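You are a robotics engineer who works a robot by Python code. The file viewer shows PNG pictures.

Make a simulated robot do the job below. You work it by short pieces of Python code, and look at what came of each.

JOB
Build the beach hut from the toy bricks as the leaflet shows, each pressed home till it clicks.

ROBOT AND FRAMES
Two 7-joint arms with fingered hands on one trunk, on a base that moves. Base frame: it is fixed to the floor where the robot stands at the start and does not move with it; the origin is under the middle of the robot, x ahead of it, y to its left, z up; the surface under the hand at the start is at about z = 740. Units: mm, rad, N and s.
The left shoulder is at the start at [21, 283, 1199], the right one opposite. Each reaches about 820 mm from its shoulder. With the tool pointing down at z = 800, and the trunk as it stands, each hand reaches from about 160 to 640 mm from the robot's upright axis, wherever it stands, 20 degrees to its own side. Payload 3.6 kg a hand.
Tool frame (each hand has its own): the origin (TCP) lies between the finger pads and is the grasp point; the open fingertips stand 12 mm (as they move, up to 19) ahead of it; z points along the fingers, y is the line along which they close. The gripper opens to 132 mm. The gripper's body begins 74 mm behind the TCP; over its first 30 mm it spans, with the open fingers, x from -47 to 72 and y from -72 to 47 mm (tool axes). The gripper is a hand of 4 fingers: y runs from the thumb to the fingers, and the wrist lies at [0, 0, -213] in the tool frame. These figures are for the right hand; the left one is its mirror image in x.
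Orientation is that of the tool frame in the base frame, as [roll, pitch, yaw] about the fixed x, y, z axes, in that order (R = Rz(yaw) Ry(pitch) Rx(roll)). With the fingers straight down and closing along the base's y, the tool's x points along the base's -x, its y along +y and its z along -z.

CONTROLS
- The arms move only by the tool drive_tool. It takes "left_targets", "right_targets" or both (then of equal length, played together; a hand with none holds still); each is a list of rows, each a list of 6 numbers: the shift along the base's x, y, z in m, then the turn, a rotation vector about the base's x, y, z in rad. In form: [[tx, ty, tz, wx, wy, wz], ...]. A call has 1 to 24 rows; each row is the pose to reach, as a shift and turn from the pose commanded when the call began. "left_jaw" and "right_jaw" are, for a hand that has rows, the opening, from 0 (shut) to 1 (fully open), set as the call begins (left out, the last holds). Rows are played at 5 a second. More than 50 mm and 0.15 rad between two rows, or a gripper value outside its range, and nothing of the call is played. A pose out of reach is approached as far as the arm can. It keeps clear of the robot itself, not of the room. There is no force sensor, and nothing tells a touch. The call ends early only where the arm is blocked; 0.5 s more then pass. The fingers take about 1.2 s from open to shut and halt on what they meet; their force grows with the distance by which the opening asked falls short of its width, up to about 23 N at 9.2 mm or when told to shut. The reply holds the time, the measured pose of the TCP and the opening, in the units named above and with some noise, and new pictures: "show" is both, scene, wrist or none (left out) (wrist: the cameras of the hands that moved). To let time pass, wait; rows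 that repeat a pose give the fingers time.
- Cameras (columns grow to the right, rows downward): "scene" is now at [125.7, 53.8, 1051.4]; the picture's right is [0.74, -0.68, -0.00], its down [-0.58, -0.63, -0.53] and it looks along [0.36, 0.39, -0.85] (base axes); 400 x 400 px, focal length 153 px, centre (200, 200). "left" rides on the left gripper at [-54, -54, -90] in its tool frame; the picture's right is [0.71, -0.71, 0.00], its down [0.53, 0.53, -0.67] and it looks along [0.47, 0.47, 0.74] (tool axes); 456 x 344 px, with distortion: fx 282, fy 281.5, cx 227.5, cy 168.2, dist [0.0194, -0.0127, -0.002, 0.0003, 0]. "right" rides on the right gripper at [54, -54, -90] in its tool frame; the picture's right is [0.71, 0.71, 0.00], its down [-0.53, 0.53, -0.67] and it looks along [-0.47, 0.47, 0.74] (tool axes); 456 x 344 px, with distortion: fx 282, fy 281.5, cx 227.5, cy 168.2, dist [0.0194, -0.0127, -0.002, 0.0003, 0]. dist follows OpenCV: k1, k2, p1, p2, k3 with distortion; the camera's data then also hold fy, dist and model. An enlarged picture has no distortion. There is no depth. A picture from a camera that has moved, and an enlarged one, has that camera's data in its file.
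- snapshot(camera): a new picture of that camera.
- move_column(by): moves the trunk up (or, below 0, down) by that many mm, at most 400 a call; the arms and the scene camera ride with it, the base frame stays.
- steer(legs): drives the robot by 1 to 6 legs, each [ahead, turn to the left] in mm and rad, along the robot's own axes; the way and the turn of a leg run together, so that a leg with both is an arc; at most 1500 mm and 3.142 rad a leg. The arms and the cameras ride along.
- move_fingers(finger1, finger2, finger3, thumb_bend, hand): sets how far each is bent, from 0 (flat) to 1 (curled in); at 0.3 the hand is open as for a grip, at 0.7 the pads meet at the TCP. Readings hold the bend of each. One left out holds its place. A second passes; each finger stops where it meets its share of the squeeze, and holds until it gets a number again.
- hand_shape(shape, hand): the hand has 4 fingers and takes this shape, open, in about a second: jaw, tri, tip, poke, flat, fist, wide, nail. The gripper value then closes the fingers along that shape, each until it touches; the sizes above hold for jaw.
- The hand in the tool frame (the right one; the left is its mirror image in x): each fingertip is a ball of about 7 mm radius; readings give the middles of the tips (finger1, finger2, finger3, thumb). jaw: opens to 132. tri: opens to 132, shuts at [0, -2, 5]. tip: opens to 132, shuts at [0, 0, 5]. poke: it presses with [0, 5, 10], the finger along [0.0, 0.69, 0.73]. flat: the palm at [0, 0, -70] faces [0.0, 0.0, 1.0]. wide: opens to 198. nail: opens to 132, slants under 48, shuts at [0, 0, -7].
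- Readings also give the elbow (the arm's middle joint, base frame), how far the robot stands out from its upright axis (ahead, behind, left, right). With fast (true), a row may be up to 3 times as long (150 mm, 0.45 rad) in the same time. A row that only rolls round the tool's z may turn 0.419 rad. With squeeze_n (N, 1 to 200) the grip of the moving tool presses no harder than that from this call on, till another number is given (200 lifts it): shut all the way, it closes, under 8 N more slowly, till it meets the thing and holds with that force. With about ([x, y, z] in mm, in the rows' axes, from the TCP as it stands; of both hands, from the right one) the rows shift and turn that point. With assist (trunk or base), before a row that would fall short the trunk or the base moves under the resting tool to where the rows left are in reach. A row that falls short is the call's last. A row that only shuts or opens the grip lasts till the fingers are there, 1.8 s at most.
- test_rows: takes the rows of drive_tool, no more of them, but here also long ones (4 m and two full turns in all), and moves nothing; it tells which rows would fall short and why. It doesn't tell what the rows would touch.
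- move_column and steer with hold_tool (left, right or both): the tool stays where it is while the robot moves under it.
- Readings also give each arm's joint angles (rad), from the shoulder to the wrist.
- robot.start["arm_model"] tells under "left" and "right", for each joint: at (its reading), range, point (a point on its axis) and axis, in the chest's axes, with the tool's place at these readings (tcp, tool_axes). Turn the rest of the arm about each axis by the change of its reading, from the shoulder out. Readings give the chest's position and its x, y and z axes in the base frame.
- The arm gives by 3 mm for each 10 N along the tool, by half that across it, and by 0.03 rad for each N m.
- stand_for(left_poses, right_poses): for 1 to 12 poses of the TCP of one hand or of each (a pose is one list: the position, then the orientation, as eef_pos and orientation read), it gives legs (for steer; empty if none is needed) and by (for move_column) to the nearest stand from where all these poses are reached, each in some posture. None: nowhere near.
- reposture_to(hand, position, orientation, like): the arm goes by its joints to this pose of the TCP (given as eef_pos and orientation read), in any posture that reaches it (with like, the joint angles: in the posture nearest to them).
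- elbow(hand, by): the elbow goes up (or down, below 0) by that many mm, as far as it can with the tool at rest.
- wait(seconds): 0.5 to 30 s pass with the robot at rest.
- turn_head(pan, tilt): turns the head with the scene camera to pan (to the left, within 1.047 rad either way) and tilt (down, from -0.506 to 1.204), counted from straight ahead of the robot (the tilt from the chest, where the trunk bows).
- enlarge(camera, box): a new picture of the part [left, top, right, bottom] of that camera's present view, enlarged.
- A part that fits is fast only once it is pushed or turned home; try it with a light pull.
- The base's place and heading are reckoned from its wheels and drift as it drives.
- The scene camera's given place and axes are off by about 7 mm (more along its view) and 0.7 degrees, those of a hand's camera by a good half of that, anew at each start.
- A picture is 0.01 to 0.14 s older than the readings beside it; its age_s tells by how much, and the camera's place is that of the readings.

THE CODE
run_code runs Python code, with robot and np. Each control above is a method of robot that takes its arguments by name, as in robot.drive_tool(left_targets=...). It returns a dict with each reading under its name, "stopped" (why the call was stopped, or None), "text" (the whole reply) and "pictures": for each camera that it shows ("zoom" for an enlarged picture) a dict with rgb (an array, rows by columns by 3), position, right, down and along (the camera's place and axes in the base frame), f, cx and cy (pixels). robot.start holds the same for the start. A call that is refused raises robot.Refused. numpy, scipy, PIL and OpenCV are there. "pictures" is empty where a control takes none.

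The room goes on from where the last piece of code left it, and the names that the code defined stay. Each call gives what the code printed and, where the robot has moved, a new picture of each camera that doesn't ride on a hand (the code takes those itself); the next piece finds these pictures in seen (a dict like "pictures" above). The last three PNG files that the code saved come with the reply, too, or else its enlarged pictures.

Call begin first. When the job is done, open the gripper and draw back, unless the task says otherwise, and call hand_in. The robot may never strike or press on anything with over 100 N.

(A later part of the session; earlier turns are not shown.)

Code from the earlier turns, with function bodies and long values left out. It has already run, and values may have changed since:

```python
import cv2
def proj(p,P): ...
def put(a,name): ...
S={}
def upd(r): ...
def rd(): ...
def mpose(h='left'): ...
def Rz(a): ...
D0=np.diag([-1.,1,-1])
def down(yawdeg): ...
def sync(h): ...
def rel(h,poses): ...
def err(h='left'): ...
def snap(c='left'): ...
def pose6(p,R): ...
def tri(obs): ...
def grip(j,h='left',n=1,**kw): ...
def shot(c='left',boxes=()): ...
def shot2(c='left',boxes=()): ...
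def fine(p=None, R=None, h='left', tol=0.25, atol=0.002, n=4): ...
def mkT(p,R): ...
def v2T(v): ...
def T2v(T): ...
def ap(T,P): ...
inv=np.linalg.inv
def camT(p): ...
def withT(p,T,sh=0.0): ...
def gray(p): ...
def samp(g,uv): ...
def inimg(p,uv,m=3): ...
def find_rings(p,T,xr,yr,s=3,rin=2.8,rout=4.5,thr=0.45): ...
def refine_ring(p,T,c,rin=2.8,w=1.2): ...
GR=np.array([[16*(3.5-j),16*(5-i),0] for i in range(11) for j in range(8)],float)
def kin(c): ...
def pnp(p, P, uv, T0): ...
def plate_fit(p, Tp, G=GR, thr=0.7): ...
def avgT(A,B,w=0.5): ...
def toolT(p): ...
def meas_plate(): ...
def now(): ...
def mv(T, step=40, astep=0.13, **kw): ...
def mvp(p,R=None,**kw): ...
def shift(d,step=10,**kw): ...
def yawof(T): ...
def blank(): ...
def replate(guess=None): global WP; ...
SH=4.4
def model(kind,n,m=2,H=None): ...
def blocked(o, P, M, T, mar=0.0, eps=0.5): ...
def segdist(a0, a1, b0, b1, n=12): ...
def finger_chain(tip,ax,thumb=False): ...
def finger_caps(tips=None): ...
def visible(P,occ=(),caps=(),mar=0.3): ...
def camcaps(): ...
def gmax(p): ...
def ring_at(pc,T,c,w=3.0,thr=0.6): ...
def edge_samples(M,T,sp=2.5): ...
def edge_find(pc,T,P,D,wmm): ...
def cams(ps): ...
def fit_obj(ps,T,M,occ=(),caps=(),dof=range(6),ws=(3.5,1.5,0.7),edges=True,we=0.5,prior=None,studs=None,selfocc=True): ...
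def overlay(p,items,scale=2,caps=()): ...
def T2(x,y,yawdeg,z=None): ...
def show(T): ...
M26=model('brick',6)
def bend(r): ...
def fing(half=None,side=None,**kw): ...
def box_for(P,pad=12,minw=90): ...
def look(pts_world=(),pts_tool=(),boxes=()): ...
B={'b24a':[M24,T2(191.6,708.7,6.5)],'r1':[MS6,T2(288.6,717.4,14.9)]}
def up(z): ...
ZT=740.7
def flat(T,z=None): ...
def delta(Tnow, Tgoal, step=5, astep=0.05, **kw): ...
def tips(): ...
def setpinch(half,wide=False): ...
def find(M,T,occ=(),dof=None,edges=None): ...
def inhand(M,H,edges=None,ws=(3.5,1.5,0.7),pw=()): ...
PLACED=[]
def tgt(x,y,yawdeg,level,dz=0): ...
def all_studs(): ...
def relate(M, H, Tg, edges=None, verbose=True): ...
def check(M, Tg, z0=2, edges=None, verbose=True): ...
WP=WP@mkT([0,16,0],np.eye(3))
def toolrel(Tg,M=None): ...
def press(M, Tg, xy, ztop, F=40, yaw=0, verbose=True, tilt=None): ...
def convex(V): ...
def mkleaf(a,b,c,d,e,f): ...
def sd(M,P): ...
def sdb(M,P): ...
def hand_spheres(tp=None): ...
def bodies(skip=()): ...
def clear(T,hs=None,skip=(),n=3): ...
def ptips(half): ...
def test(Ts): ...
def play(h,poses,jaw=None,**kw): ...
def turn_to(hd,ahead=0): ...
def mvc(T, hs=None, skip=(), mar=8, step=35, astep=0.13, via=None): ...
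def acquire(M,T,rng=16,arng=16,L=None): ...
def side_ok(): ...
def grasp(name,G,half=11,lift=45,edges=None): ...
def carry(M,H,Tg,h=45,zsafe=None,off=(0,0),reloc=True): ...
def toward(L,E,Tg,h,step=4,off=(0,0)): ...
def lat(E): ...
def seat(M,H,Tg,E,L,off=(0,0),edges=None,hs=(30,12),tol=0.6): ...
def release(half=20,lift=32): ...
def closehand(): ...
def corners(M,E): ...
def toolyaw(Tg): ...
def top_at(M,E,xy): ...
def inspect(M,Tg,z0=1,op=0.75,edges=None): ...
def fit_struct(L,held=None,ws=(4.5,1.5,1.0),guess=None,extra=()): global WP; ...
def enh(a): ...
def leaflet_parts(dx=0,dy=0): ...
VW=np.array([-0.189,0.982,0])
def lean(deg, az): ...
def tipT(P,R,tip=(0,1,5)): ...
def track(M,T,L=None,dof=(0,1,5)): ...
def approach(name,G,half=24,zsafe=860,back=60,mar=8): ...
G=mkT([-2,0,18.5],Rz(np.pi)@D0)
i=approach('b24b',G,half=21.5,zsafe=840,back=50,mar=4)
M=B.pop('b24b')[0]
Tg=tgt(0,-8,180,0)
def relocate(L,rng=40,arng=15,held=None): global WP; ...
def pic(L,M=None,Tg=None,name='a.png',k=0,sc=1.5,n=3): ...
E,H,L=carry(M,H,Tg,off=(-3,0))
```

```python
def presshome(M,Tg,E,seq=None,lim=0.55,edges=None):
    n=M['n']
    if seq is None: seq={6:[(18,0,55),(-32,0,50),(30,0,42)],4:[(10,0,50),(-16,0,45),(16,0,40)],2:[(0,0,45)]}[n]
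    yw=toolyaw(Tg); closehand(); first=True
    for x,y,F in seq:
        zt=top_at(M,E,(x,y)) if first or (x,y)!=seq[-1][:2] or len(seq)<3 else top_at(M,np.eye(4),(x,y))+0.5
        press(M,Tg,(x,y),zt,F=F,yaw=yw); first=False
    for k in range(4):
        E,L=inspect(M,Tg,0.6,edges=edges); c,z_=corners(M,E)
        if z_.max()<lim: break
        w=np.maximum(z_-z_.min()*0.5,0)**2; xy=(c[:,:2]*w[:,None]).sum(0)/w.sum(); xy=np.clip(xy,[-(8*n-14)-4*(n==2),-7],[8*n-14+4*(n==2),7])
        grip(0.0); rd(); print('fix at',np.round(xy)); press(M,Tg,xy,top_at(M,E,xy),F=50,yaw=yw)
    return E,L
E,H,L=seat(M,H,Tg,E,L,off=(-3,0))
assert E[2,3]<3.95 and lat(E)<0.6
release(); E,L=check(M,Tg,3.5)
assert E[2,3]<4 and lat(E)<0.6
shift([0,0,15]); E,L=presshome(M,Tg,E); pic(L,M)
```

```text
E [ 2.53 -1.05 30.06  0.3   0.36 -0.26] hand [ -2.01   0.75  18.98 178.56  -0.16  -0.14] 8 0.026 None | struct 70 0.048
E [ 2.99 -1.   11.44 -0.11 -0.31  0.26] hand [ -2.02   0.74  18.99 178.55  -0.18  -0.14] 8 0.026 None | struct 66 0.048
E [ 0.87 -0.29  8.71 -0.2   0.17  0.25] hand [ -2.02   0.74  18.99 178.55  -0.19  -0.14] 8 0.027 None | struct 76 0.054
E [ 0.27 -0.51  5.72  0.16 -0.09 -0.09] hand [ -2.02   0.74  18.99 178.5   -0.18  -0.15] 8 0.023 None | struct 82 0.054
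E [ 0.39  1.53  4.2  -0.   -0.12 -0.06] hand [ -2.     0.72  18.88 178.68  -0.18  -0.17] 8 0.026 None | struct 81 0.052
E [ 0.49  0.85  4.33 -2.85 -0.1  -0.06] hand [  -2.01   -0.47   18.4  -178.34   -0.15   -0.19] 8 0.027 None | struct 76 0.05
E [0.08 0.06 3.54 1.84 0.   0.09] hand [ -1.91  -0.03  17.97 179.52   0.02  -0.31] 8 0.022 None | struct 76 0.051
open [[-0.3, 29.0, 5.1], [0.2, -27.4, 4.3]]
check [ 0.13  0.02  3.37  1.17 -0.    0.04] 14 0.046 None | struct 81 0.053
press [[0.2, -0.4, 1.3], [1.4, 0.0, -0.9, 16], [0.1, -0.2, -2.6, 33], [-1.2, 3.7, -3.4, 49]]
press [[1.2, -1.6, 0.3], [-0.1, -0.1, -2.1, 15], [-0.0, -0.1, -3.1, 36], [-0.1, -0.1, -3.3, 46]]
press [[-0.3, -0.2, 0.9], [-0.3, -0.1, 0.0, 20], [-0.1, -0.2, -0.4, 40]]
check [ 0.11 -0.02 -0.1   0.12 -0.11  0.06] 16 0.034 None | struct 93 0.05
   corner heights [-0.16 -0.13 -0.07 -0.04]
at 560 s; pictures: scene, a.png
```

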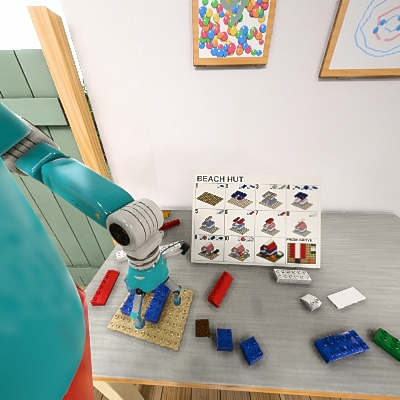

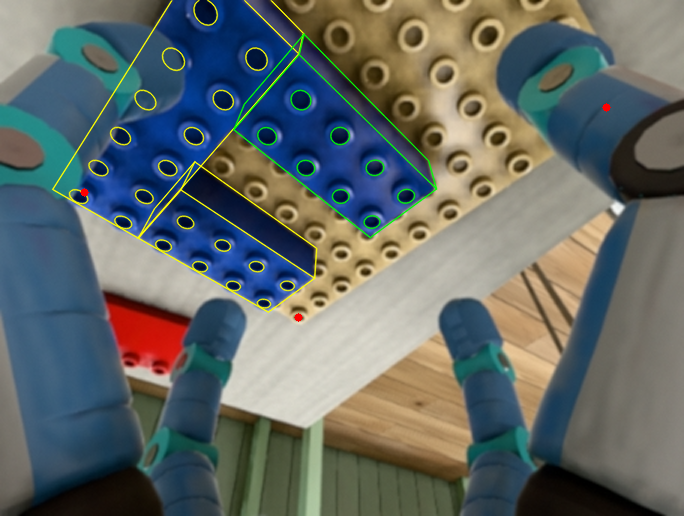

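```python
PLACED.append(('b24b',M,Tg))
def Gy(a,z=18.5,dx=0,dy=0): return mkT([dx,dy,z],Rz(np.radians(a))@D0)
mvc(mkT([330,620,860],down(0)),via=[up(30)@mkT(*mpose())])
HS22=hand_spheres(ptips(22))
def options(name,angs,hs=None,z=18.5):
    M,T=B[name]
    for a in angs:
        G=Gy(a,z); print(name,a,'yaw',round(np.degrees(yawof(T@G@mkT([0,0,0],D0)))),clear(T@G,hs or HS22,[name,'table']),test([up(80)@T@G,T@G])[:110])
options('w22',[0,90,-90,180]); options('w26a',[0,180]); options('w26b',[0,180]); blank()
```

```text
w22 0 yaw 5 [(19.4, 'w26b', 'f3'), (21.1, 'w26a', 'f3'), (21.5, 'orange', 'f2')] every row is in reach
w22 90 yaw 95 [(0.2, 'r3', 'f4'), (13.1, 'orange', 'f1'), (25.2, 'foot', 'f3')] every row is in reach
w22 -90 yaw -85 [(-4.3, 'r3', 'f2'), (13.1, 'orange', 'f3'), (25.2, 'foot', 'f1')] every row is in reach
w22 180 yaw -175 [(19.4, 'w26b', 'f1'), (21.1, 'w26a', 'f1'), (23.3, 'orange', 'f4')] left hand would fall short: row 1, 2 (row 1: joint 7 at its end (1 is at the shoulder); short by 36.0 mm and 0
w26a 0 yaw -47 [(20.7, 'w22', 'f1'), (30.4, 'w26b', 'f1'), (36.7, 'r1', 'f4')] every row is in reach
w26a 180 yaw 133 [(20.7, 'w22', 'f3'), (30.4, 'w26b', 'f3'), (35.2, 'r1', 'f2')] every row is in reach
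w26b 0 yaw -55 [(14.9, 'leaflet', 'f1'), (20.3, 'w26a', 'f3'), (20.6, 'w22', 'f2')] every row is in reach
w26b 180 yaw 125 [(14.9, 'leaflet', 'f3'), (20.3, 'w26a', 'f1'), (22.7, 'w22', 'f4')] every row is in reach
at 561 s; pictures: scene, z.png
```

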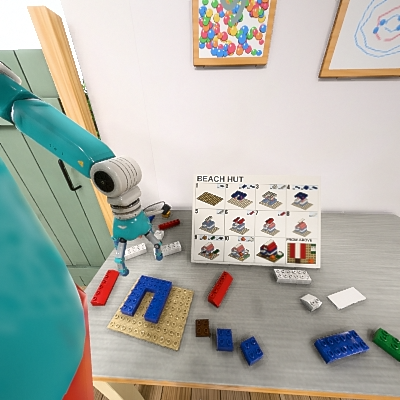

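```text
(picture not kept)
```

```python
def setpinch(half,wide=False):
    if wide: upd(robot.hand_shape(shape='wide',hand='left')); rd()
    for k in range(6):
        fing(half=half); rd(); t=np.array(S['left_fingertips'])
        if abs(t[1,1]-half-7)<2.2 and abs(t[3,1]+half+7)<2.2 and abs(t[[1,3],2]-5).max()<1.6: return True
    print('pinch not settled',tips()); return False
G=Gy(0)
i=approach('w22',G,half=22.5,zsafe=840)
assert i['nr']>=6
H=grasp('w22',G); M=B.pop('w22')[0]
Tg=tgt(48,24,0,1)
E,H,L=carry(M,H,Tg,h=35,zsafe=850)
```

```text
acquire score 3.5/4 shift [2. 0.] 2 [519.13 674.45 740.33  -0.     0.     6.32] {'nr': 8, 'er': 0.064, 'ne': 0, 'ee': None}
clear [(16.1, 'w26b', 'f3'), (19.7, 'w26a', 'f3'), (21.1, 'orange', 'f2')] [0.288, 1.381, -0.935, 1.504, -1.738, 0.915, -0.644] [344.8, 819.2, 1210.7]
at grasp [ 0.02 -0.1   0.5   0.05  0.04 -0.25] 8 0.059
tips [[-0.6, 20.8, 6.9], [0.0, -19.1, 6.6]]
in hand [   0.34   -0.61   19.09  179.88    0.24 -179.93] {'nr': 4, 'er': 0.006, 'ne': 0, 'ee': None}
relocate [(38.7, -2.0, 0.0, 0.0), (30.4, -2.0, 16.0, 0.0), (29.5, 14.0, 0.0, 0.0)]
E [-0.37  0.17 34.22 -0.13 -0.18 -0.09] hand [   0.24   -0.55   19.06  179.78    0.06 -179.8 ] 4 0.012 None | struct 50 0.049
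at 586 s; pictures: scene, a.png, b.png, c.png
```

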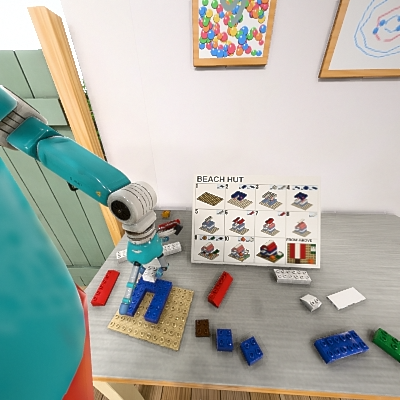

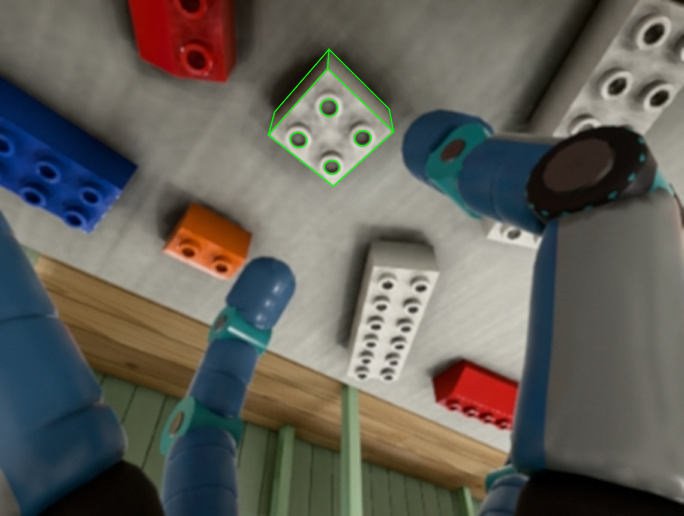

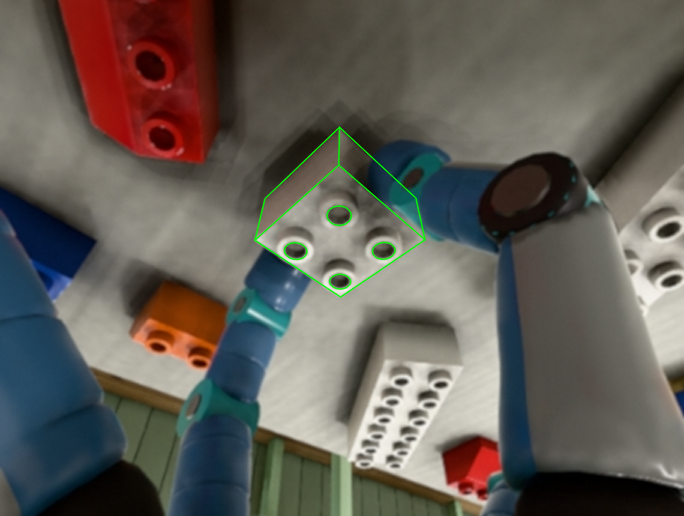

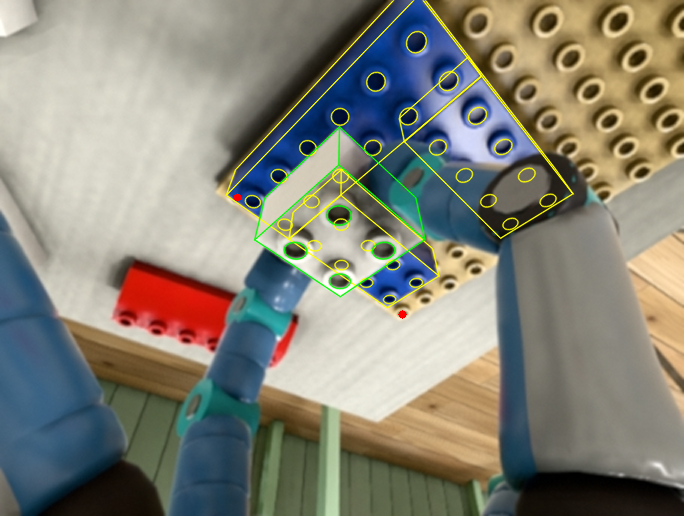

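```python
def finish(name,M,H,Tg,E,L,off=(0,0),hs=(30,12),edges=None,half=20,seq=None):
    E,H,L=seat(M,H,Tg,E,L,off=off,hs=hs,edges=edges)
    globals().update(E=E,H=H,L=L)
    assert E[2,3]<3.95 and lat(E)<0.7
    release(half); E,L=check(M,Tg,3.5,edges); globals().update(E=E,L=L)
    assert E[2,3]<4.1 and lat(E)<0.7
    shift([0,0,15]); E,L=presshome(M,Tg,E,seq=seq,edges=edges); pic(L,M); globals().update(E=E,L=L)
    assert corners(M,E)[1].max()<0.6
    PLACED.append((name,M,Tg))
finish('w22',M,H,Tg,E,L,hs=(12,))
```

```text
E [ 0.03  0.51 12.67 -0.23 -0.18 -0.03] hand [   0.25   -0.55   19.08  179.7     0.05 -179.83] 4 0.004 None | struct 51 0.059
E [ 0.31 -0.07  8.43  0.34 -0.06 -0.11] hand [   0.23   -0.53   19.05  179.78    0.03 -179.75] 4 0.01 None | struct 48 0.058
E [ 0.22 -0.76  6.09 -0.1  -0.15 -0.1 ] hand [   0.23   -0.53   19.04  179.76    0.05 -179.75] 4 0.009 None | struct 49 0.054
E [ 0.8  -0.84  5.12 -0.09 -0.15 -0.09] hand [   0.23   -0.53   19.04  179.77    0.05 -179.75] 4 0.009 None | struct 49 0.053
E [-0.28  0.45  5.76  0.31  0.52 -0.07] hand [   0.25   -0.55   19.07  179.82    0.08 -179.76] 4 0.008 None | struct 48 0.056
E [-0.05 -0.07  3.63  0.07 -0.1   0.07] hand [   0.21   -0.63   18.77  179.9     0.07 -179.91] 4 0.004 None | struct 48 0.056
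open [[-0.1, 28.7, 5.8], [0.4, -28.2, 5.1]]
check [ 0.05 -0.08  3.66  0.11 -0.3  -0.02] 8 0.046 None | struct 58 0.055
press [[0.2, -0.2, 1.4], [0.5, -2.6, -2.1, 12], [0.4, -2.9, -2.6, 33], [0.5, -1.5, -3.2, 45]]
check [-0.07  0.1   0.1   0.2   0.14  0.03] 8 0.04 None | struct 83 0.069
   corner heights [0.09 0.14 0.05 0.1 ]
at 618 s; pictures: scene, a.png
```

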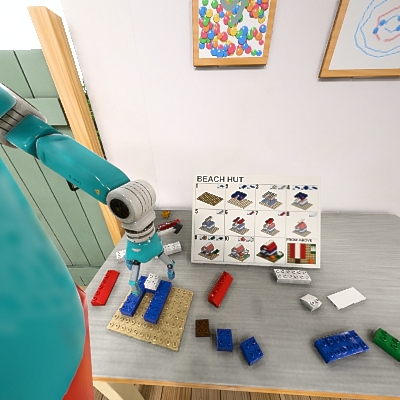

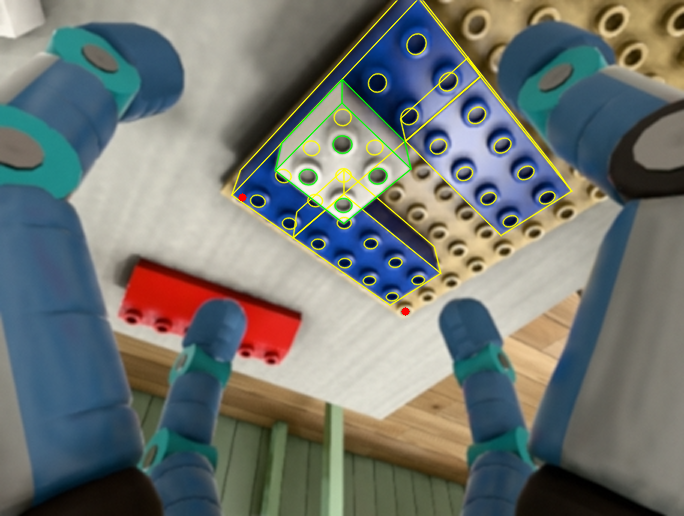

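```python
def rise(z=860):
    c=mkT(*mpose()); 
    if c[2,3]<z: mv(mkT([c[0,3],c[1,3],z],c[:3,:3]),step=20)
rise(860)
i=approach('w26a',G,half=22.5,zsafe=850)
assert i['nr']>=16
H=grasp('w26a',G); M=B.pop('w26a')[0]
Tg=tgt(16,56,0,1)
E,H,L=carry(M,H,Tg,h=36,zsafe=860,off=(0,3))
```

```text
acquire score 9.1/12 shift [-1.  1.] 0 [410.9  728.   740.37  -0.     0.   -47.18] {'nr': 20, 'er': 0.037, 'ne': 0, 'ee': None}
clear [(31.0, 'w26b', 'f1'), (36.1, 'r1', 'f4'), (38.1, 'orange', 'f2')] [0.113, 1.621, -1.101, 1.862, -1.909, 0.614, -1.271] [319.1, 857.2, 1274.7]
at grasp [ 0.46 -0.33  0.04 -0.01  0.1   0.2 ] 24 0.039
tips [[0.2, 20.1, 6.1], [0.3, -19.8, 5.2]]
in hand [ -0.41   0.08  18.32 179.42   0.05 179.93] {'nr': 12, 'er': 0.013, 'ne': 0, 'ee': None}
relocate [(21.2, -1.0, 0.0, 0.0), (19.4, -17.0, 0.0, 0.0), (14.3, 15.0, 0.0, 0.0)]
E [ 1.74  3.43 37.   -0.38 -0.17 -0.  ] hand [  -0.45    0.15   18.26  179.28   -0.   -179.97] 12 0.011 None | struct 44 0.064
at 640 s; pictures: scene, a.png, b.png, c.png
```

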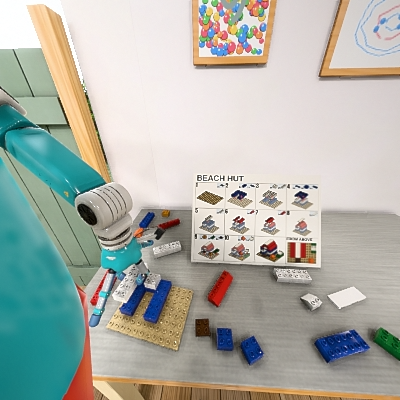

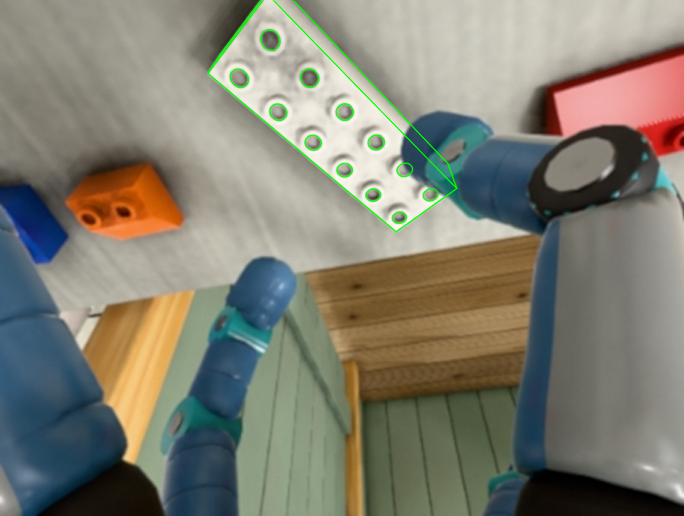

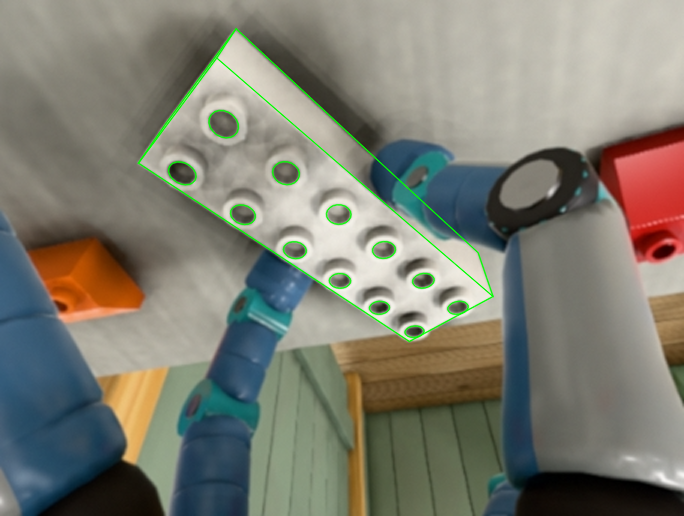

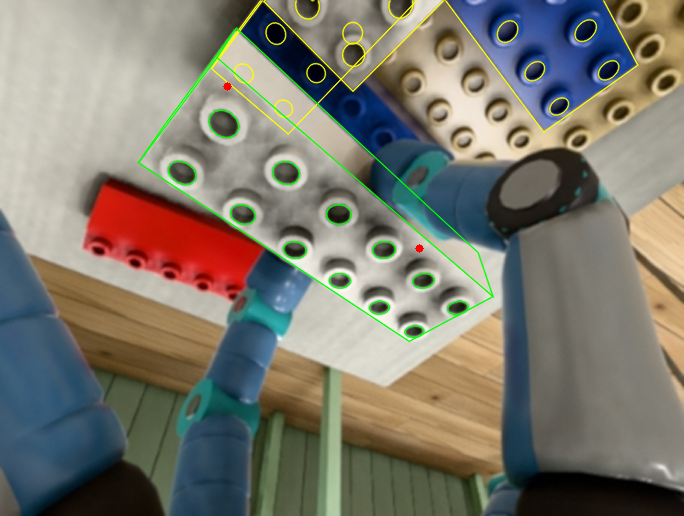

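```python
finish('w26a',M,H,Tg,E,L,off=(0,3),hs=(28,12))
```

```text
E [-0.82  2.1  27.8   0.14 -0.09 -0.  ] hand [  -0.44    0.14   18.28  179.3    -0.   -179.96] 12 0.01 None | struct 29 0.056
E [-0.07  3.91 12.04  0.04 -0.21 -0.06] hand [  -0.44    0.15   18.27  179.29   -0.03 -179.95] 12 0.012 None | struct 18 0.059
E [-0.08  0.85  7.08  0.06  0.45  0.02] hand [  -0.45    0.16   18.26  179.3    -0.03 -179.95] 12 0.012 None | struct 22 0.036
E [-0.5  -0.49  6.37 -0.2   0.32  0.16] hand [ -0.48   0.09  18.29 179.41   0.41 179.93] 12 0.015 None | struct 19 0.039
E [-0.17  0.2   5.88 -0.09 -0.53  0.06] hand [  -0.46    0.14   18.24  179.33   -0.03 -179.94] 12 0.01 None | struct 18 0.034
E [ 0.02 -0.05  3.77  0.31 -0.11 -0.02] hand [  -0.54   -0.05   18.01  179.37   -0.2  -179.88] 12 0.015 None | struct 17 0.03
open [[-0.4, 29.1, 6.7], [0.0, -27.4, 4.1]]
check [ 0.2  -0.07  4.13  0.4  -0.26 -0.09] 24 0.027 None | struct 21 0.06
Traceback (most recent call last):
  File "code72", line 2, in <module>
    finish('w26a',M,H,Tg,E,L,off=(0,3),hs=(28,12))
    ~~~~~~^^^^^^^^^^^^^^^^^^^^^^^^^^^^^^^^^^^^^^^^
  File "code70", line 7, in finish
    assert E[2,3]<4.1 and lat(E)<0.7
           ^^^^^^^^^^^^^^^^^^^^^^^^^
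AssertionError
at 651 s; pictures: scene, 1258_zoom.png, 1265_zoom.png, 1266_zoom.png
```

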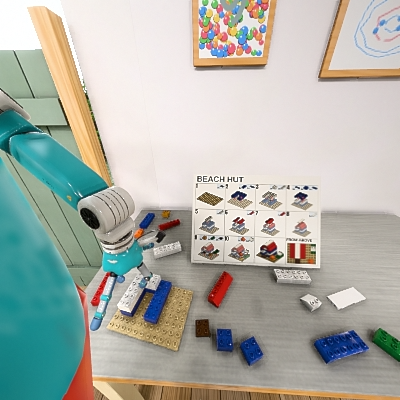

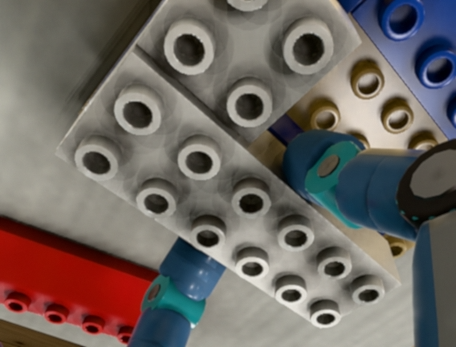

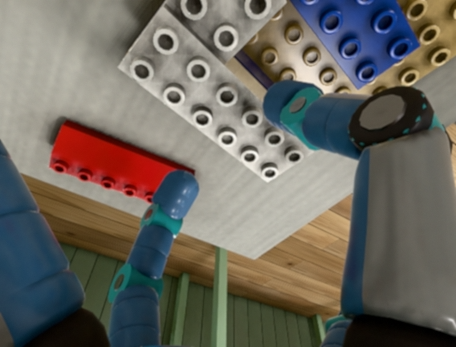

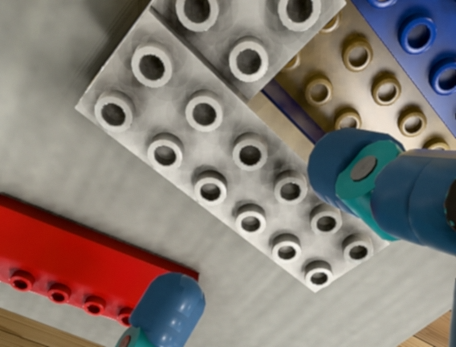

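```python
def finish2(name,M,Tg,E,seq=None,edges=None):
    shift([0,0,15]); E,L=presshome(M,Tg,E,seq=seq,edges=edges); pic(L,M); globals().update(E=E,L=L)
    assert corners(M,E)[1].max()<0.6
    PLACED.append((name,M,Tg))
def finish(name,M,H,Tg,E,L,off=(0,0),hs=(30,12),edges=None,half=20,seq=None):
    E,H,L=seat(M,H,Tg,E,L,off=off,hs=hs,edges=edges)
    globals().update(E=E,H=H,L=L); pic(L,M)
    assert E[2,3]<4.05 and lat(E)<0.6
    release(half); E,L=check(M,Tg,3.5,edges); globals().update(E=E,L=L); pic(L,M)
    assert E[2,3]<4.3 and lat(E)<0.6
    finish2(name,M,Tg,E,seq,edges)
finish2('w26a',M,Tg,E)
```

```text
press [[0.4, -0.2, 1.5], [0.8, -1.0, -0.1, 18], [1.5, -0.9, -1.7, 36], [1.6, -0.5, -2.9, 53]]
press [[0.9, -0.0, 0.2], [1.2, -0.0, -0.9, 20], [0.0, -0.5, -3.8, 33], [-0.0, -0.5, -4.2, 51]]
press [[-0.4, -1.3, 0.8], [-0.0, -1.4, -0.5, 19], [-0.1, -1.1, -0.8, 41]]
check [ 0.07 -0.07  0.32 -0.04  0.16  0.  ] 24 0.034 None | struct 29 0.068
   corner heights [0.44 0.42 0.21 0.2 ]
at 690 s; pictures: scene, a.png
```

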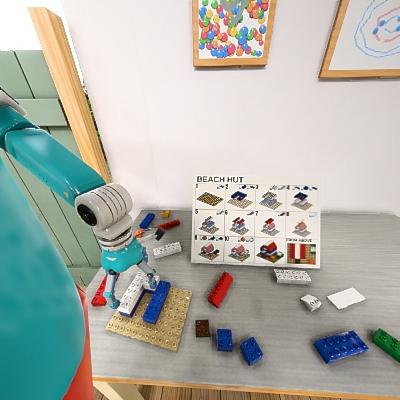

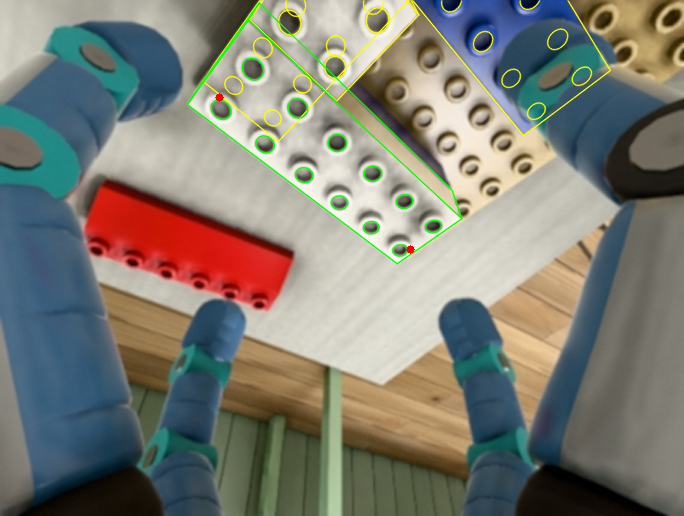

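```python
rise(860)
i=approach('w26b',G,half=22.5,zsafe=860,back=50)
assert i['nr']>=16
H=grasp('w26b',G); M=B.pop('w26b')[0]
Tg=tgt(16,-8,0,1)
E,H,L=carry(M,H,Tg,h=36,zsafe=860,off=(0,-3))
```

```text
Traceback (most recent call last):
  File "code74", line 3, in <module>
    i=approach('w26b',G,half=22.5,zsafe=860,back=50)
  File "code64", line 8, in approach
    mvc(A,via=via,mar=mar,step=25)
    ~~~^^^^^^^^^^^^^^^^^^^^^^^^^^^
  File "code47", line 25, in mvc
    if c[0]<mar: raise RuntimeError(('too close',c,np.round(p)))
                 ^^^^^^^^^^^^^^^^^^^^^^^^^^^^^^^^^^^^^^^^^^^^^^^
RuntimeError: ('too close', (2.5, 'leaflet', 'f1'), array([409., 610., 860.]))
at 695 s; pictures: scene
```

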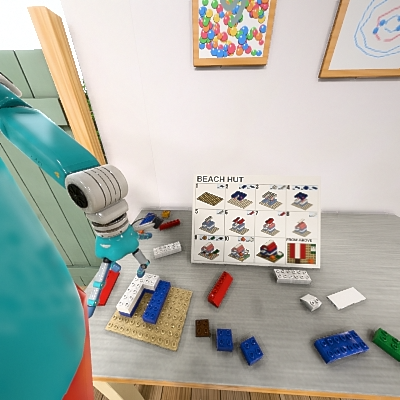

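```python
T=B['w26b'][1]; A=up(42)@T@G; Aside=mkT(70*VW,np.eye(3))@A
mvc(A,via=[mkT([Aside[0,3],Aside[1,3],860],A[:3,:3]),Aside],step=20)
i=approach('w26b',G,half=22.5,zsafe=860,back=42)
assert i['nr']>=16
H=grasp('w26b',G,lift=40); M=B.pop('w26b')[0]
mvc(mkT(70*VW,np.eye(3))@mkT(*mpose()),step=15)
Tg=tgt(16,-8,0,1)
E,H,L=carry(M,H,Tg,h=36,zsafe=860,off=(0,-3))
```

```text
Traceback (most recent call last):
  File "code75", line 3, in <module>
    mvc(A,via=[mkT([Aside[0,3],Aside[1,3],860],A[:3,:3]),Aside],step=20)
    ~~~^^^^^^^^^^^^^^^^^^^^^^^^^^^^^^^^^^^^^^^^^^^^^^^^^^^^^^^^^^^^^^^^^
  File "code47", line 25, in mvc
    if c[0]<mar: raise RuntimeError(('too close',c,np.round(p)))
                 ^^^^^^^^^^^^^^^^^^^^^^^^^^^^^^^^^^^^^^^^^^^^^^^
RuntimeError: ('too close', (1.2, 'leaflet', 'f1'), array([452., 607., 801.]))
at 695 s; pictures: none, as the robot has not moved
```

```python
for s in(0,15,30,50,70):
    print(s,[clear(mkT(s*VW+[0,0,h],np.eye(3))@T@G,None,['w26b','table'],1)[0] for h in(0,10,20,30,42)])
print(mpose()[0],tips())
```

```text
0 [(15.0, 'leaflet', 'f1'), (10.1, 'leaflet', 'f1'), (8.8, 'leaflet', 'f1'), (4.3, 'leaflet', 'f1'), (1.2, 'leaflet', 'f1')]
15 [(16.9, 'leaflet', 'cam'), (17.1, 'leaflet', 'f1'), (15.3, 'leaflet', 'f1'), (13.0, 'leaflet', 'f1'), (9.9, 'leaflet', 'f1')]
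30 [(17.1, 'leaflet', 'cam'), (22.2, 'leaflet', 'cam'), (21.8, 'leaflet', 'f1'), (19.9, 'leaflet', 'f1'), (17.1, 'leaflet', 'f1')]
50 [(27.4, 'leaflet', 'cam'), (27.4, 'leaflet', 'cam'), (27.5, 'leaflet', 'cam'), (31.3, 'leaflet', 'f1'), (29.1, 'leaflet', 'f1')]
70 [(37.9, 'orange', 'f2'), (41.9, 'orange', 'f2'), (45.9, 'orange', 'f2'), (47.5, 'leaflet', 'cam'), (47.5, 'leaflet', 'cam')]
[281.2 618.6 859.1] [[-101.8, -0.2, -15.1], [0.6, 30.1, 5.1], [102.5, -0.3, -17.1], [0.4, -30.8, 5.3]]
at 695 s; pictures: none, as the robot has not moved
```

```python
M=M26
def sl(s,h): return mkT(s*VW+[0,0,h],np.eye(3))
Aside=sl(60,45)@T@G
mvc(sl(35,40)@T@G,via=[mkT([Aside[0,3],Aside[1,3],860],A[:3,:3]),Aside],step=20)
T,i,L=acquire(M,T); B['w26b'][1]=T=flat(T)
assert i['nr']>=12
mvc(sl(8,24)@T@G,step=8,mar=3)
H=grasp('w26b',G,lift=0); M=B.pop('w26b')[0]
mvc(sl(50,30)@mkT(*mpose()),step=10,mar=4)
Tg=tgt(16,-8,0,1)
E,H,L=carry(M,H,Tg,h=36,zsafe=860,off=(0,-3))
```

```text
acquire score 5.3/12 shift [0. 1.] 0 [452.64 607.8  739.91   0.     0.   -54.66] {'nr': 12, 'er': 0.017, 'ne': 0, 'ee': None}
at grasp [-0.52 -0.32 -0.52 -0.09 -0.    0.31] 24 0.038
tips [[0.8, 20.8, 6.8], [0.1, -19.7, 5.8]]
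in hand [  0.6   -0.63  19.13 179.07   0.17 179.66] {'nr': 12, 'er': 0.018, 'ne': 0, 'ee': None}
relocate [(33.2, 1.0, -1.0, 0.0), (28.2, -15.0, -1.0, 0.0), (27.1, 17.0, -1.0, 0.0)]
E [ 1.   -3.81 37.63 -0.67  0.   -0.2 ] hand [  0.6   -0.67  19.15 178.84   0.14 179.75] 12 0.015 None | struct 62 0.063
at 713 s; pictures: scene, b.png, c.png
```

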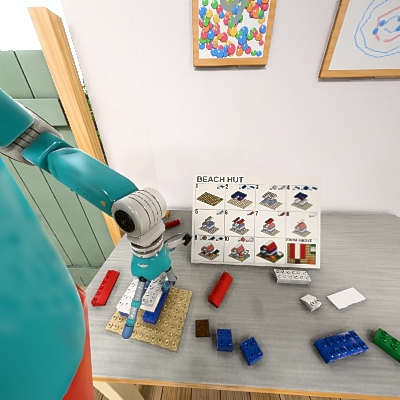

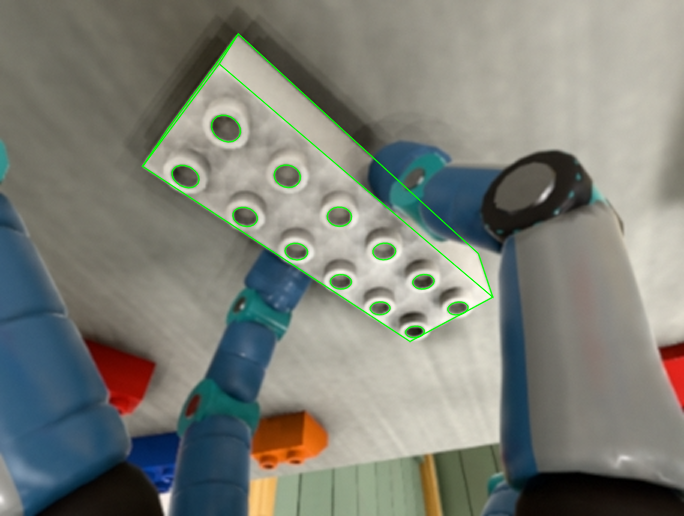

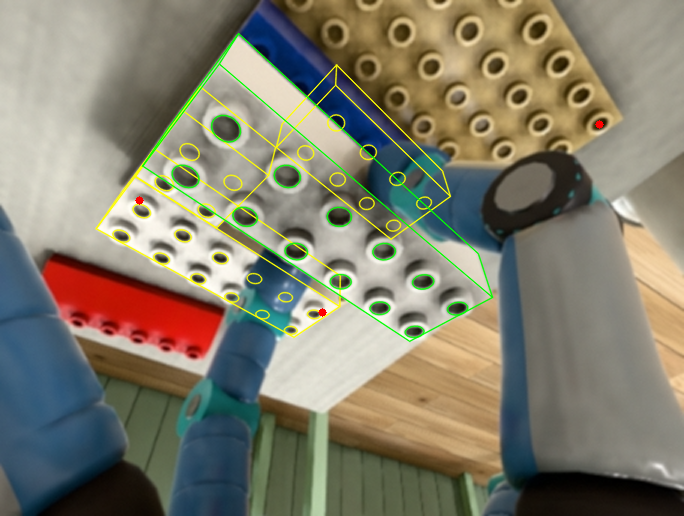

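```python
c=clear(WP@up(3)@Tg@inv(H),hand_spheres(ptips(21.5)),n=4); print(c)
assert c[0][0]>1
finish('w26b',M,H,Tg,E,L,off=(0,-3),hs=(28,12))
```

```text
[(1.4, 'w26a', 'f2'), (7.5, 'w22', 'f2'), (14.1, 'b24b', 'f4'), (15.6, 'b24a', 'f2')]
E [-0.77 -1.93 26.72  0.03 -0.07  0.13] hand [  0.6   -0.67  19.14 178.84   0.13 179.75] 12 0.015 None | struct 65 0.053
E [ 0.64 -1.98 12.08  0.17  0.08  0.14] hand [  0.61  -0.69  19.17 178.86   0.14 179.75] 12 0.014 None | struct 68 0.057
E [-0.78 -1.81  7.13  0.15  0.07  0.16] hand [  0.61  -0.69  19.17 178.85   0.14 179.75] 12 0.014 None | struct 61 0.056
E [ 0.26 -0.84  6.51  0.15  0.08  0.16] hand [  0.62  -0.69  19.18 178.86   0.15 179.75] 12 0.014 None | struct 63 0.061
E [-0.63  0.26  5.18 -0.33 -0.02 -0.34] hand [  0.62  -0.69  19.18 178.84   0.15 179.75] 12 0.013 None | struct 63 0.055
E [ 0.74 -0.62  7.14  0.17  0.11  0.16] hand [  0.62  -0.69  19.18 178.85   0.14 179.75] 12 0.014 None | struct 64 0.059
E [-0.63  0.22  6.12  0.19  0.11  0.16] hand [  0.62  -0.69  19.18 178.85   0.14 179.74] 12 0.014 None | struct 61 0.054
E [-0.04  0.52  5.78 -0.19 -0.51 -0.37] hand [  0.61  -0.69  19.17 178.83   0.12 179.76] 12 0.014 None | struct 63 0.053
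E [-0.12  0.13  3.59 -0.24  0.03  0.13] hand [  0.59  -0.92  18.91 178.44   0.02 179.61] 12 0.012 None | struct 63 0.053
open [[-0.1, 27.6, 6.2], [-0.3, -27.7, 4.6]]
check [-0.1   0.06  3.56 -0.22  0.01  0.11] 24 0.035 None | struct 66 0.066
STOPPED: stopped in row 4 (left hand): the arm was blocked; the commanded pose is now the measured one
Traceback (most recent call last):
  File "code44", line 14, in press
    shift(lat+[0,0,-st],step=2); cz-=st
    ~~~~~^^^^^^^^^^^^^^^^^^^^^^
  File "code26", line 9, in shift
    def shift(d,step=10,**kw): return go(CMD['left'][0]+np.asarray(d,float),step=step,**kw)
                                      ~~^^^^^^^^^^^^^^^^^^^^^^^^^^^^^^^^^^^^^^^^^^^^^^^^^^^
  File "code6", line 40, in go
    return play(h,rows_to(h,p,R,step,astep),jaw,**kw)
  File "code47", line 11, in play
    sync(h); raise RuntimeError([l for l in r['text'].split('\n') if 'short' in l or 'block' in l or 'stop' in l],r['stopped'])
             ^^^^^^^^^^^^^^^^^^^^^^^^^^^^^^^^^^^^^^^^^^^^^^^^^^^^^^^^^^^^^^^^^^^^^^^^^^^^^^^^^^^^^^^^^^^^^^^^^^^^^^^^^^^^^^^^^^
RuntimeError: (['stopped in row 4 (left hand): the arm was blocked; the commanded pose is now the measured one'], 'stopped in row 4 (left hand): the arm was blocked; the commanded pose is now the measured one')
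at 743 s; pictures: scene, a.png
```

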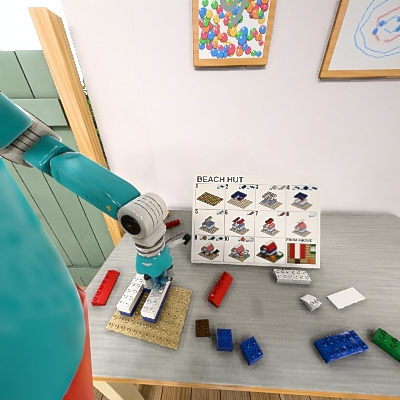

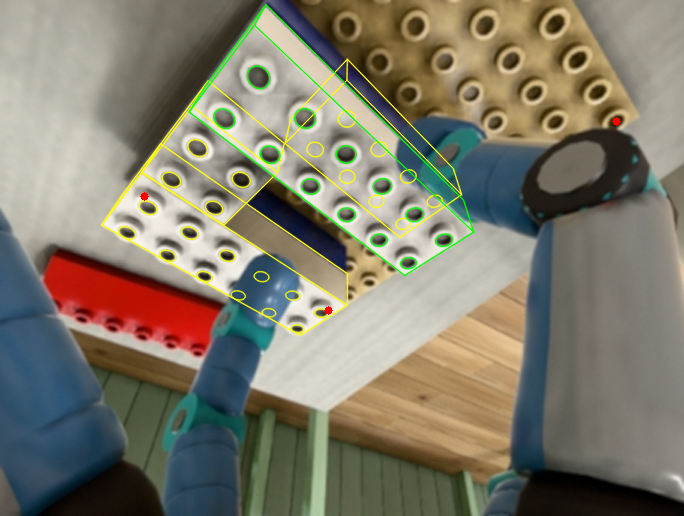

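```python
print(S['text'][:900])
shift([0,0,12],step=4)
E,L=inspect(M,Tg,2); pic(L,M)
```

```text
time_s: 742.7
left_eef_pos: [302.5, 557.2, 803.1]
left_orientation: [3.136, 0.022, -3.125]
left_width: 0.0
left_shape: jaw
left_bend: [0.7, 0.7, 0.7, 0.71]
left_fingertips: [[-4.8, -0.5, 6.5], [0.2, 5.6, 5.7], [5.5, 0.1, 5.5], [-0.3, -4.3, 5.2]]
left_joint angles: [0.164, 1.19, -1.038, 2.175, -2.459, 1.189, 0.176]
left_elbow: [319.1, 813.1, 1149.1]
right_eef_pos: [-56.9, 9.6, 1151.3]
right_orientation: [-3.14, -0.038, 2.409]
right_width: 132.3
right_shape: jaw
right_bend: [0.3, 0.3, 0.3, 0.3]
right_fingertips: [[72.0, 0.3, 5.0], [-0.6, 72.8, 5.6], [-72.4, 0.1, 5.8], [0.2, -73.5, 4.9]]
right_joint angles: [0.836, 1.407, -0.421, 2.491, 1.89, -1.819, -0.19]
right_elbow: [-292.0, -137.3, 1288.8]
left joints allow a turn about the tool's z of: [4.189, -3.665]
trunk travel left (down, up): [-558.0, 118.0]
robot x, y, heading: [-76.3, 411.3, -0.652]
stands out: [341.0, 258.0, 632.0, 632.0]
ches
check [-0.14  0.08  1.48 -0.06  2.04  0.05] 24 0.035 None | struct 96 0.063
   corner heights [2.91 2.89 0.07 0.05]
at 746 s; pictures: scene, a.png
```

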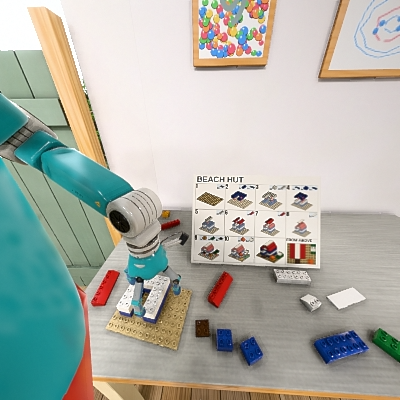

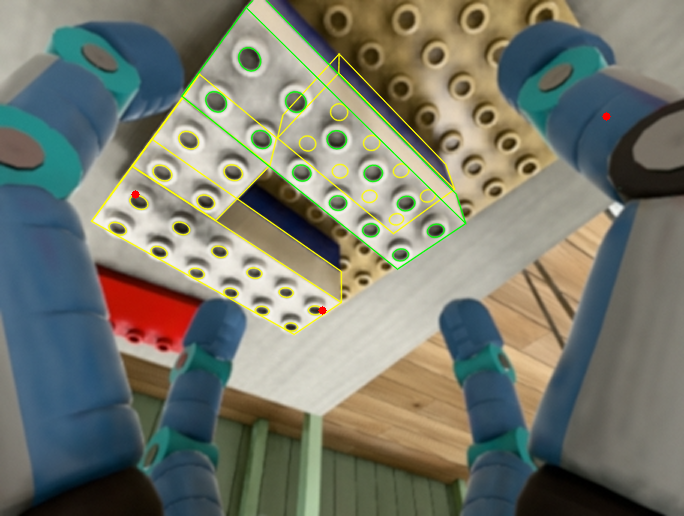

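```python
def press(M,Tg,xy,ztop,F=40,yaw=0,verbose=True,tilt=None,tipz=12):
    Gp=mkT([xy[0],xy[1],ztop+tipz],Rz(np.radians(yaw))@D0 if tilt is None else tilt)
    mv(WP@Tg@up(7)@Gp,step=15)
    Tr,L=toolrel(Tg,M)
    delta(L['Tt'],WP@Tg@up(0.5)@Gp)
    Tr,L=toolrel(Tg,M); z0=Tr[:3,3].copy(); cz=0; log=[np.round(z0-Gp[:3,3],1).tolist()]
    for k in range(8):
        Fn=0 if k==0 else (d[2]-cz)/0.3
        if Fn>F-3: break
        st=float(np.clip((F-Fn)*0.3+0.5,2,6.5))
        lat_=(WP@Tg)[:3,:3]@np.r_[np.clip(Gp[:2,3]-Tr[:2,3],-1.5,1.5)*0.7,0]
        try: shift(lat_+[0,0,-st],step=2); cz-=st
        except RuntimeError as ex:
            if 'blocked' not in str(ex): raise
            log.append('blocked'); cz=-3; break
        Tr,L=toolrel(Tg,M); d=Tr[:3,3]-z0; log.append(np.round(Tr[:3,3]-Gp[:3,3],1).tolist()+[round((d[2]-cz)/0.3)])
    if verbose: print('press',log)
    shift([0,0,-cz+2],step=3); shift([0,0,8],step=8)
def presshome(M,Tg,E,seq=None,lim=0.55,edges=None):
    n=M['n']
    if seq is None: seq={6:[(19,0,49),(-32,0,48),(30,0,42)],4:[(10,0,47),(-16,0,45),(16,0,40)],2:[(0,0,45)]}[n]
    yw=toolyaw(Tg); closehand()
    for j,(x,y,F) in enumerate(seq):
        zt=top_at(M,E,(x,y)) if j<2 else top_at(M,np.eye(4),(x,y))+0.5
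        press(M,Tg,(x,y),zt,F=F,yaw=yw)
    for k in range(4):
        E,L=inspect(M,Tg,0.6,edges=edges); c,z_=corners(M,E)
        if z_.max()<lim or k==3: break
        w=np.maximum(z_-z_.min()*0.5,0)**2; xy=(c[:,:2]*w[:,None]).sum(0)/w.sum(); xy=np.clip(xy,[-(8*n-14)-4*(n==2),-7],[8*n-14+4*(n==2),7])
        grip(0.0); rd(); print('fix at',np.round(xy)); press(M,Tg,xy,top_at(M,E,xy),F=48,yaw=yw)
    return E,L
finish2('w26b',M,Tg,E,seq=[(-32,0,48),(30,0,42)])
def audit(views,names=None):
    # each top brick against the plate's own studs
    if not side_ok() or abs(S['left_fingertips'][1][1])<100: upd(robot.hand_shape(shape='wide',hand='left')); rd()
    out={}
    for yw,dx,dy,dz in views:
        mvc(WP@mkT([dx,dy,dz],down(yw)))
        L=look(boxes=[[60,0,240,136],[216,0,396,136],[60,120,240,256],[216,120,396,256]])
        T0=inv(L['Wc'])@WP; occ=[(m,T0@t) for n,m,t in PLACED]
        Ts,j=fit_obj(L['ps'],T0,None,occ=occ,caps=L['caps'],studs=GR,edges=False); L['Ts']=Ts
        print('view',yw,j['nr'],j['er'],show(L['Wc']@Ts))
        for n,m,t in PLACED:
            if names is not None and n not in names: continue
            oc=[(m2,Ts@t2) for n2,m2,t2 in PLACED if n2!=n]
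            Tc,i=fit_obj(L['ps'],Ts@t,m,occ=oc,caps=L['caps'],edges=False,dof=[2,3,4] if m['kind']!='slope' else [2,4],ws=(2.5,1.0))
            if i['nr']>=4: print('   ',n,i['nr'],i['er'],np.round(corners(m,inv(Ts@t)@Tc)[1],2))
    return L
L=audit([(0,15,0,85),(-90,0,5,85),(-135,-10,10,85)],['w22','w26a','w26b']); pic(L)
```

```text
press [[0.4, -0.0, 0.7], [0.1, -1.0, -0.9, 16], [-0.2, -1.2, -2.6, 33], [-0.1, -1.2, -2.7, 49]]
press [[0.1, -0.7, 0.9], [1.1, -1.5, -0.1, 18], [1.2, -1.6, -0.4, 39], [1.2, -1.5, -0.4, 46]]
check [-0.16  0.29  0.45  2.52  0.17  0.04] 24 0.036 None | struct 98 0.063
   corner heights [ 0.22  0.93 -0.02  0.68]
fix at [-13.   7.]
press [[0.1, -1.0, 1.3], [1.1, -0.8, 0.1, 18], [1.3, -0.1, -1.3, 35], [1.4, -0.1, -1.6, 49]]
check [-0.13  0.13 -0.16 -0.36 -0.    0.03] 24 0.035 None | struct 93 0.064
   corner heights [-0.11 -0.21 -0.11 -0.21]
view 0 46 0.079 [262.04 568.23 750.69   0.15   0.04   0.96]
    w22 8 0.068 [0.38 0.34 0.31 0.26]
    w26a 23 0.072 [ 0.34  0.27  0.01 -0.06]
    w26b 23 0.072 [ 0.21 -0.01  0.19 -0.03]
view -90 43 0.1 [262.34 568.54 750.84  -0.01   0.     1.04]
    w22 8 0.073 [ 0.02  0.04 -0.    0.02]
    w26a 26 0.084 [0.29 0.33 0.01 0.05]
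    w26b 24 0.075 [ 0.1   0.    0.08 -0.02]
view -135 70 0.097 [261.96 567.78 751.02   0.01  -0.01   1.11]
    w22 8 0.094 [0.08 0.1  0.05 0.07]
    w26a 26 0.076 [0.37 0.41 0.03 0.07]
    w26b 26 0.08 [0.09 0.02 0.17 0.1 ]
at 801 s; pictures: scene, a.png
```

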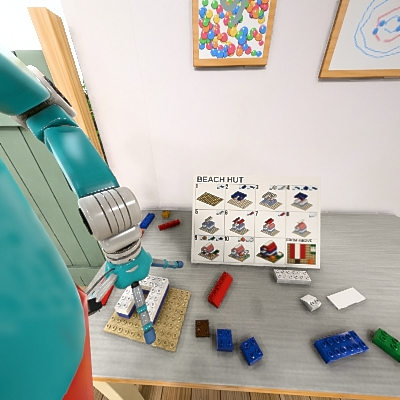

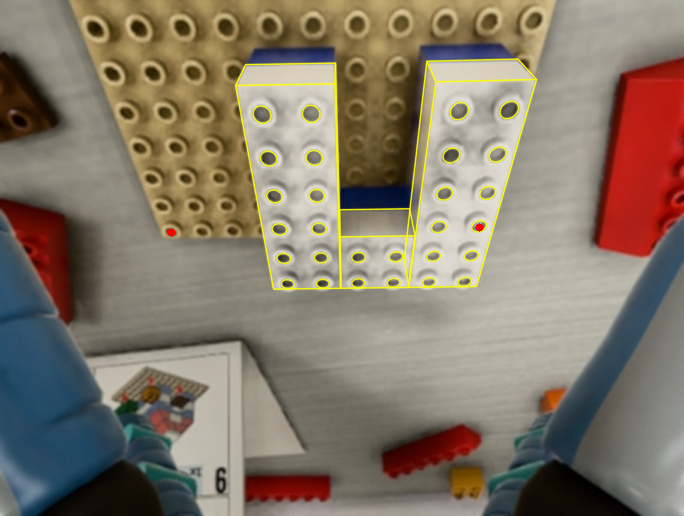

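```python
def repress(name,pts,F=48,yaw=0):
    n,m,t=[p for p in PLACED if p[0]==name][0]
    for xy in pts: press(None,t,xy,m['H']+(SH if len(m['studs']) else 0),F=F,yaw=yaw)
mvc(WP@mkT([0,40,85],down(0))); closehand()
repress('w26a',[(-32,0)])
shift([0,0,25])
L=audit([(0,15,10,85),(-90,0,5,85)],['w22','w26a','w26b']); blank()
```

```text
press [[0.0, 0.9, 1.1], [0.1, -0.0, -0.0, 18], [0.1, -0.0, -0.7, 37], [0.1, -0.0, -0.8, 49]]
view 0 37 0.074 [261.72 568.58 751.03   0.13  -0.16   1.14]
    w22 8 0.07 [ 0.05 -0.02 -0.07 -0.14]
    w26a 25 0.079 [-0.13 -0.24 -0.29 -0.41]
    w26b 22 0.071 [ 0.12 -0.12 -0.1  -0.33]
view -90 41 0.082 [262.29 568.66 750.41   0.03   0.06   1.12]
    w22 8 0.061 [0.03 0.05 0.03 0.04]
    w26a 25 0.06 [-0.03  0.01  0.13  0.17]
    w26b 24 0.05 [ 0.09 -0.02  0.13  0.03]
at 840 s; pictures: scene, z.png
```

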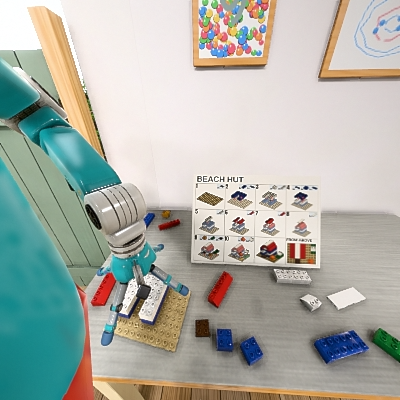

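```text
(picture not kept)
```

```python
def column(by):
    r=upd(robot.move_column(by=float(by))); sync('left'); sync('right'); print('chest',S['chest position'],S['left_eef_pos'])
mvc(mkT([380,680,920],down(0)),via=[mkT([270,590,880],down(-60))])
column(-70)
M,T=B['b26b']
for dx in(-4,-8):
    G=Gy(0,dx=dx); print(clear(T@G,HS22,['b26b','table']),test([up(60)@T@G,T@G]))
G=Gy(0,dx=-6)
i=approach('b26b',G,half=22.5,zsafe=840,back=50,mar=6)
```

```text
chest [-76.4, 410.0, 1211.4] [379.3, 681.2, 852.7]
[(7.6, 'orange', 'f3'), (10.5, 'wall', 'f1'), (29.5, 'r3', 'f4')] every row is in reach
[(9.3, 'orange', 'f3'), (14.5, 'wall', 'f1'), (27.2, 'r3', 'f4')] every row is in reach
acquire score 10.4/12 shift [1. 0.] 0 [599.93 774.38 739.97   0.     0.     5.44] {'nr': 24, 'er': 0.027, 'ne': 0, 'ee': None}
clear [(9.1, 'orange', 'f3'), (11.6, 'wall', 'f1'), (27.7, 'r3', 'f4')] [0.283, 1.452, -0.801, 1.141, -1.435, 1.028, -1.154] [345.4, 824.9, 1164.2]
at 858 s; pictures: scene, a.png
```

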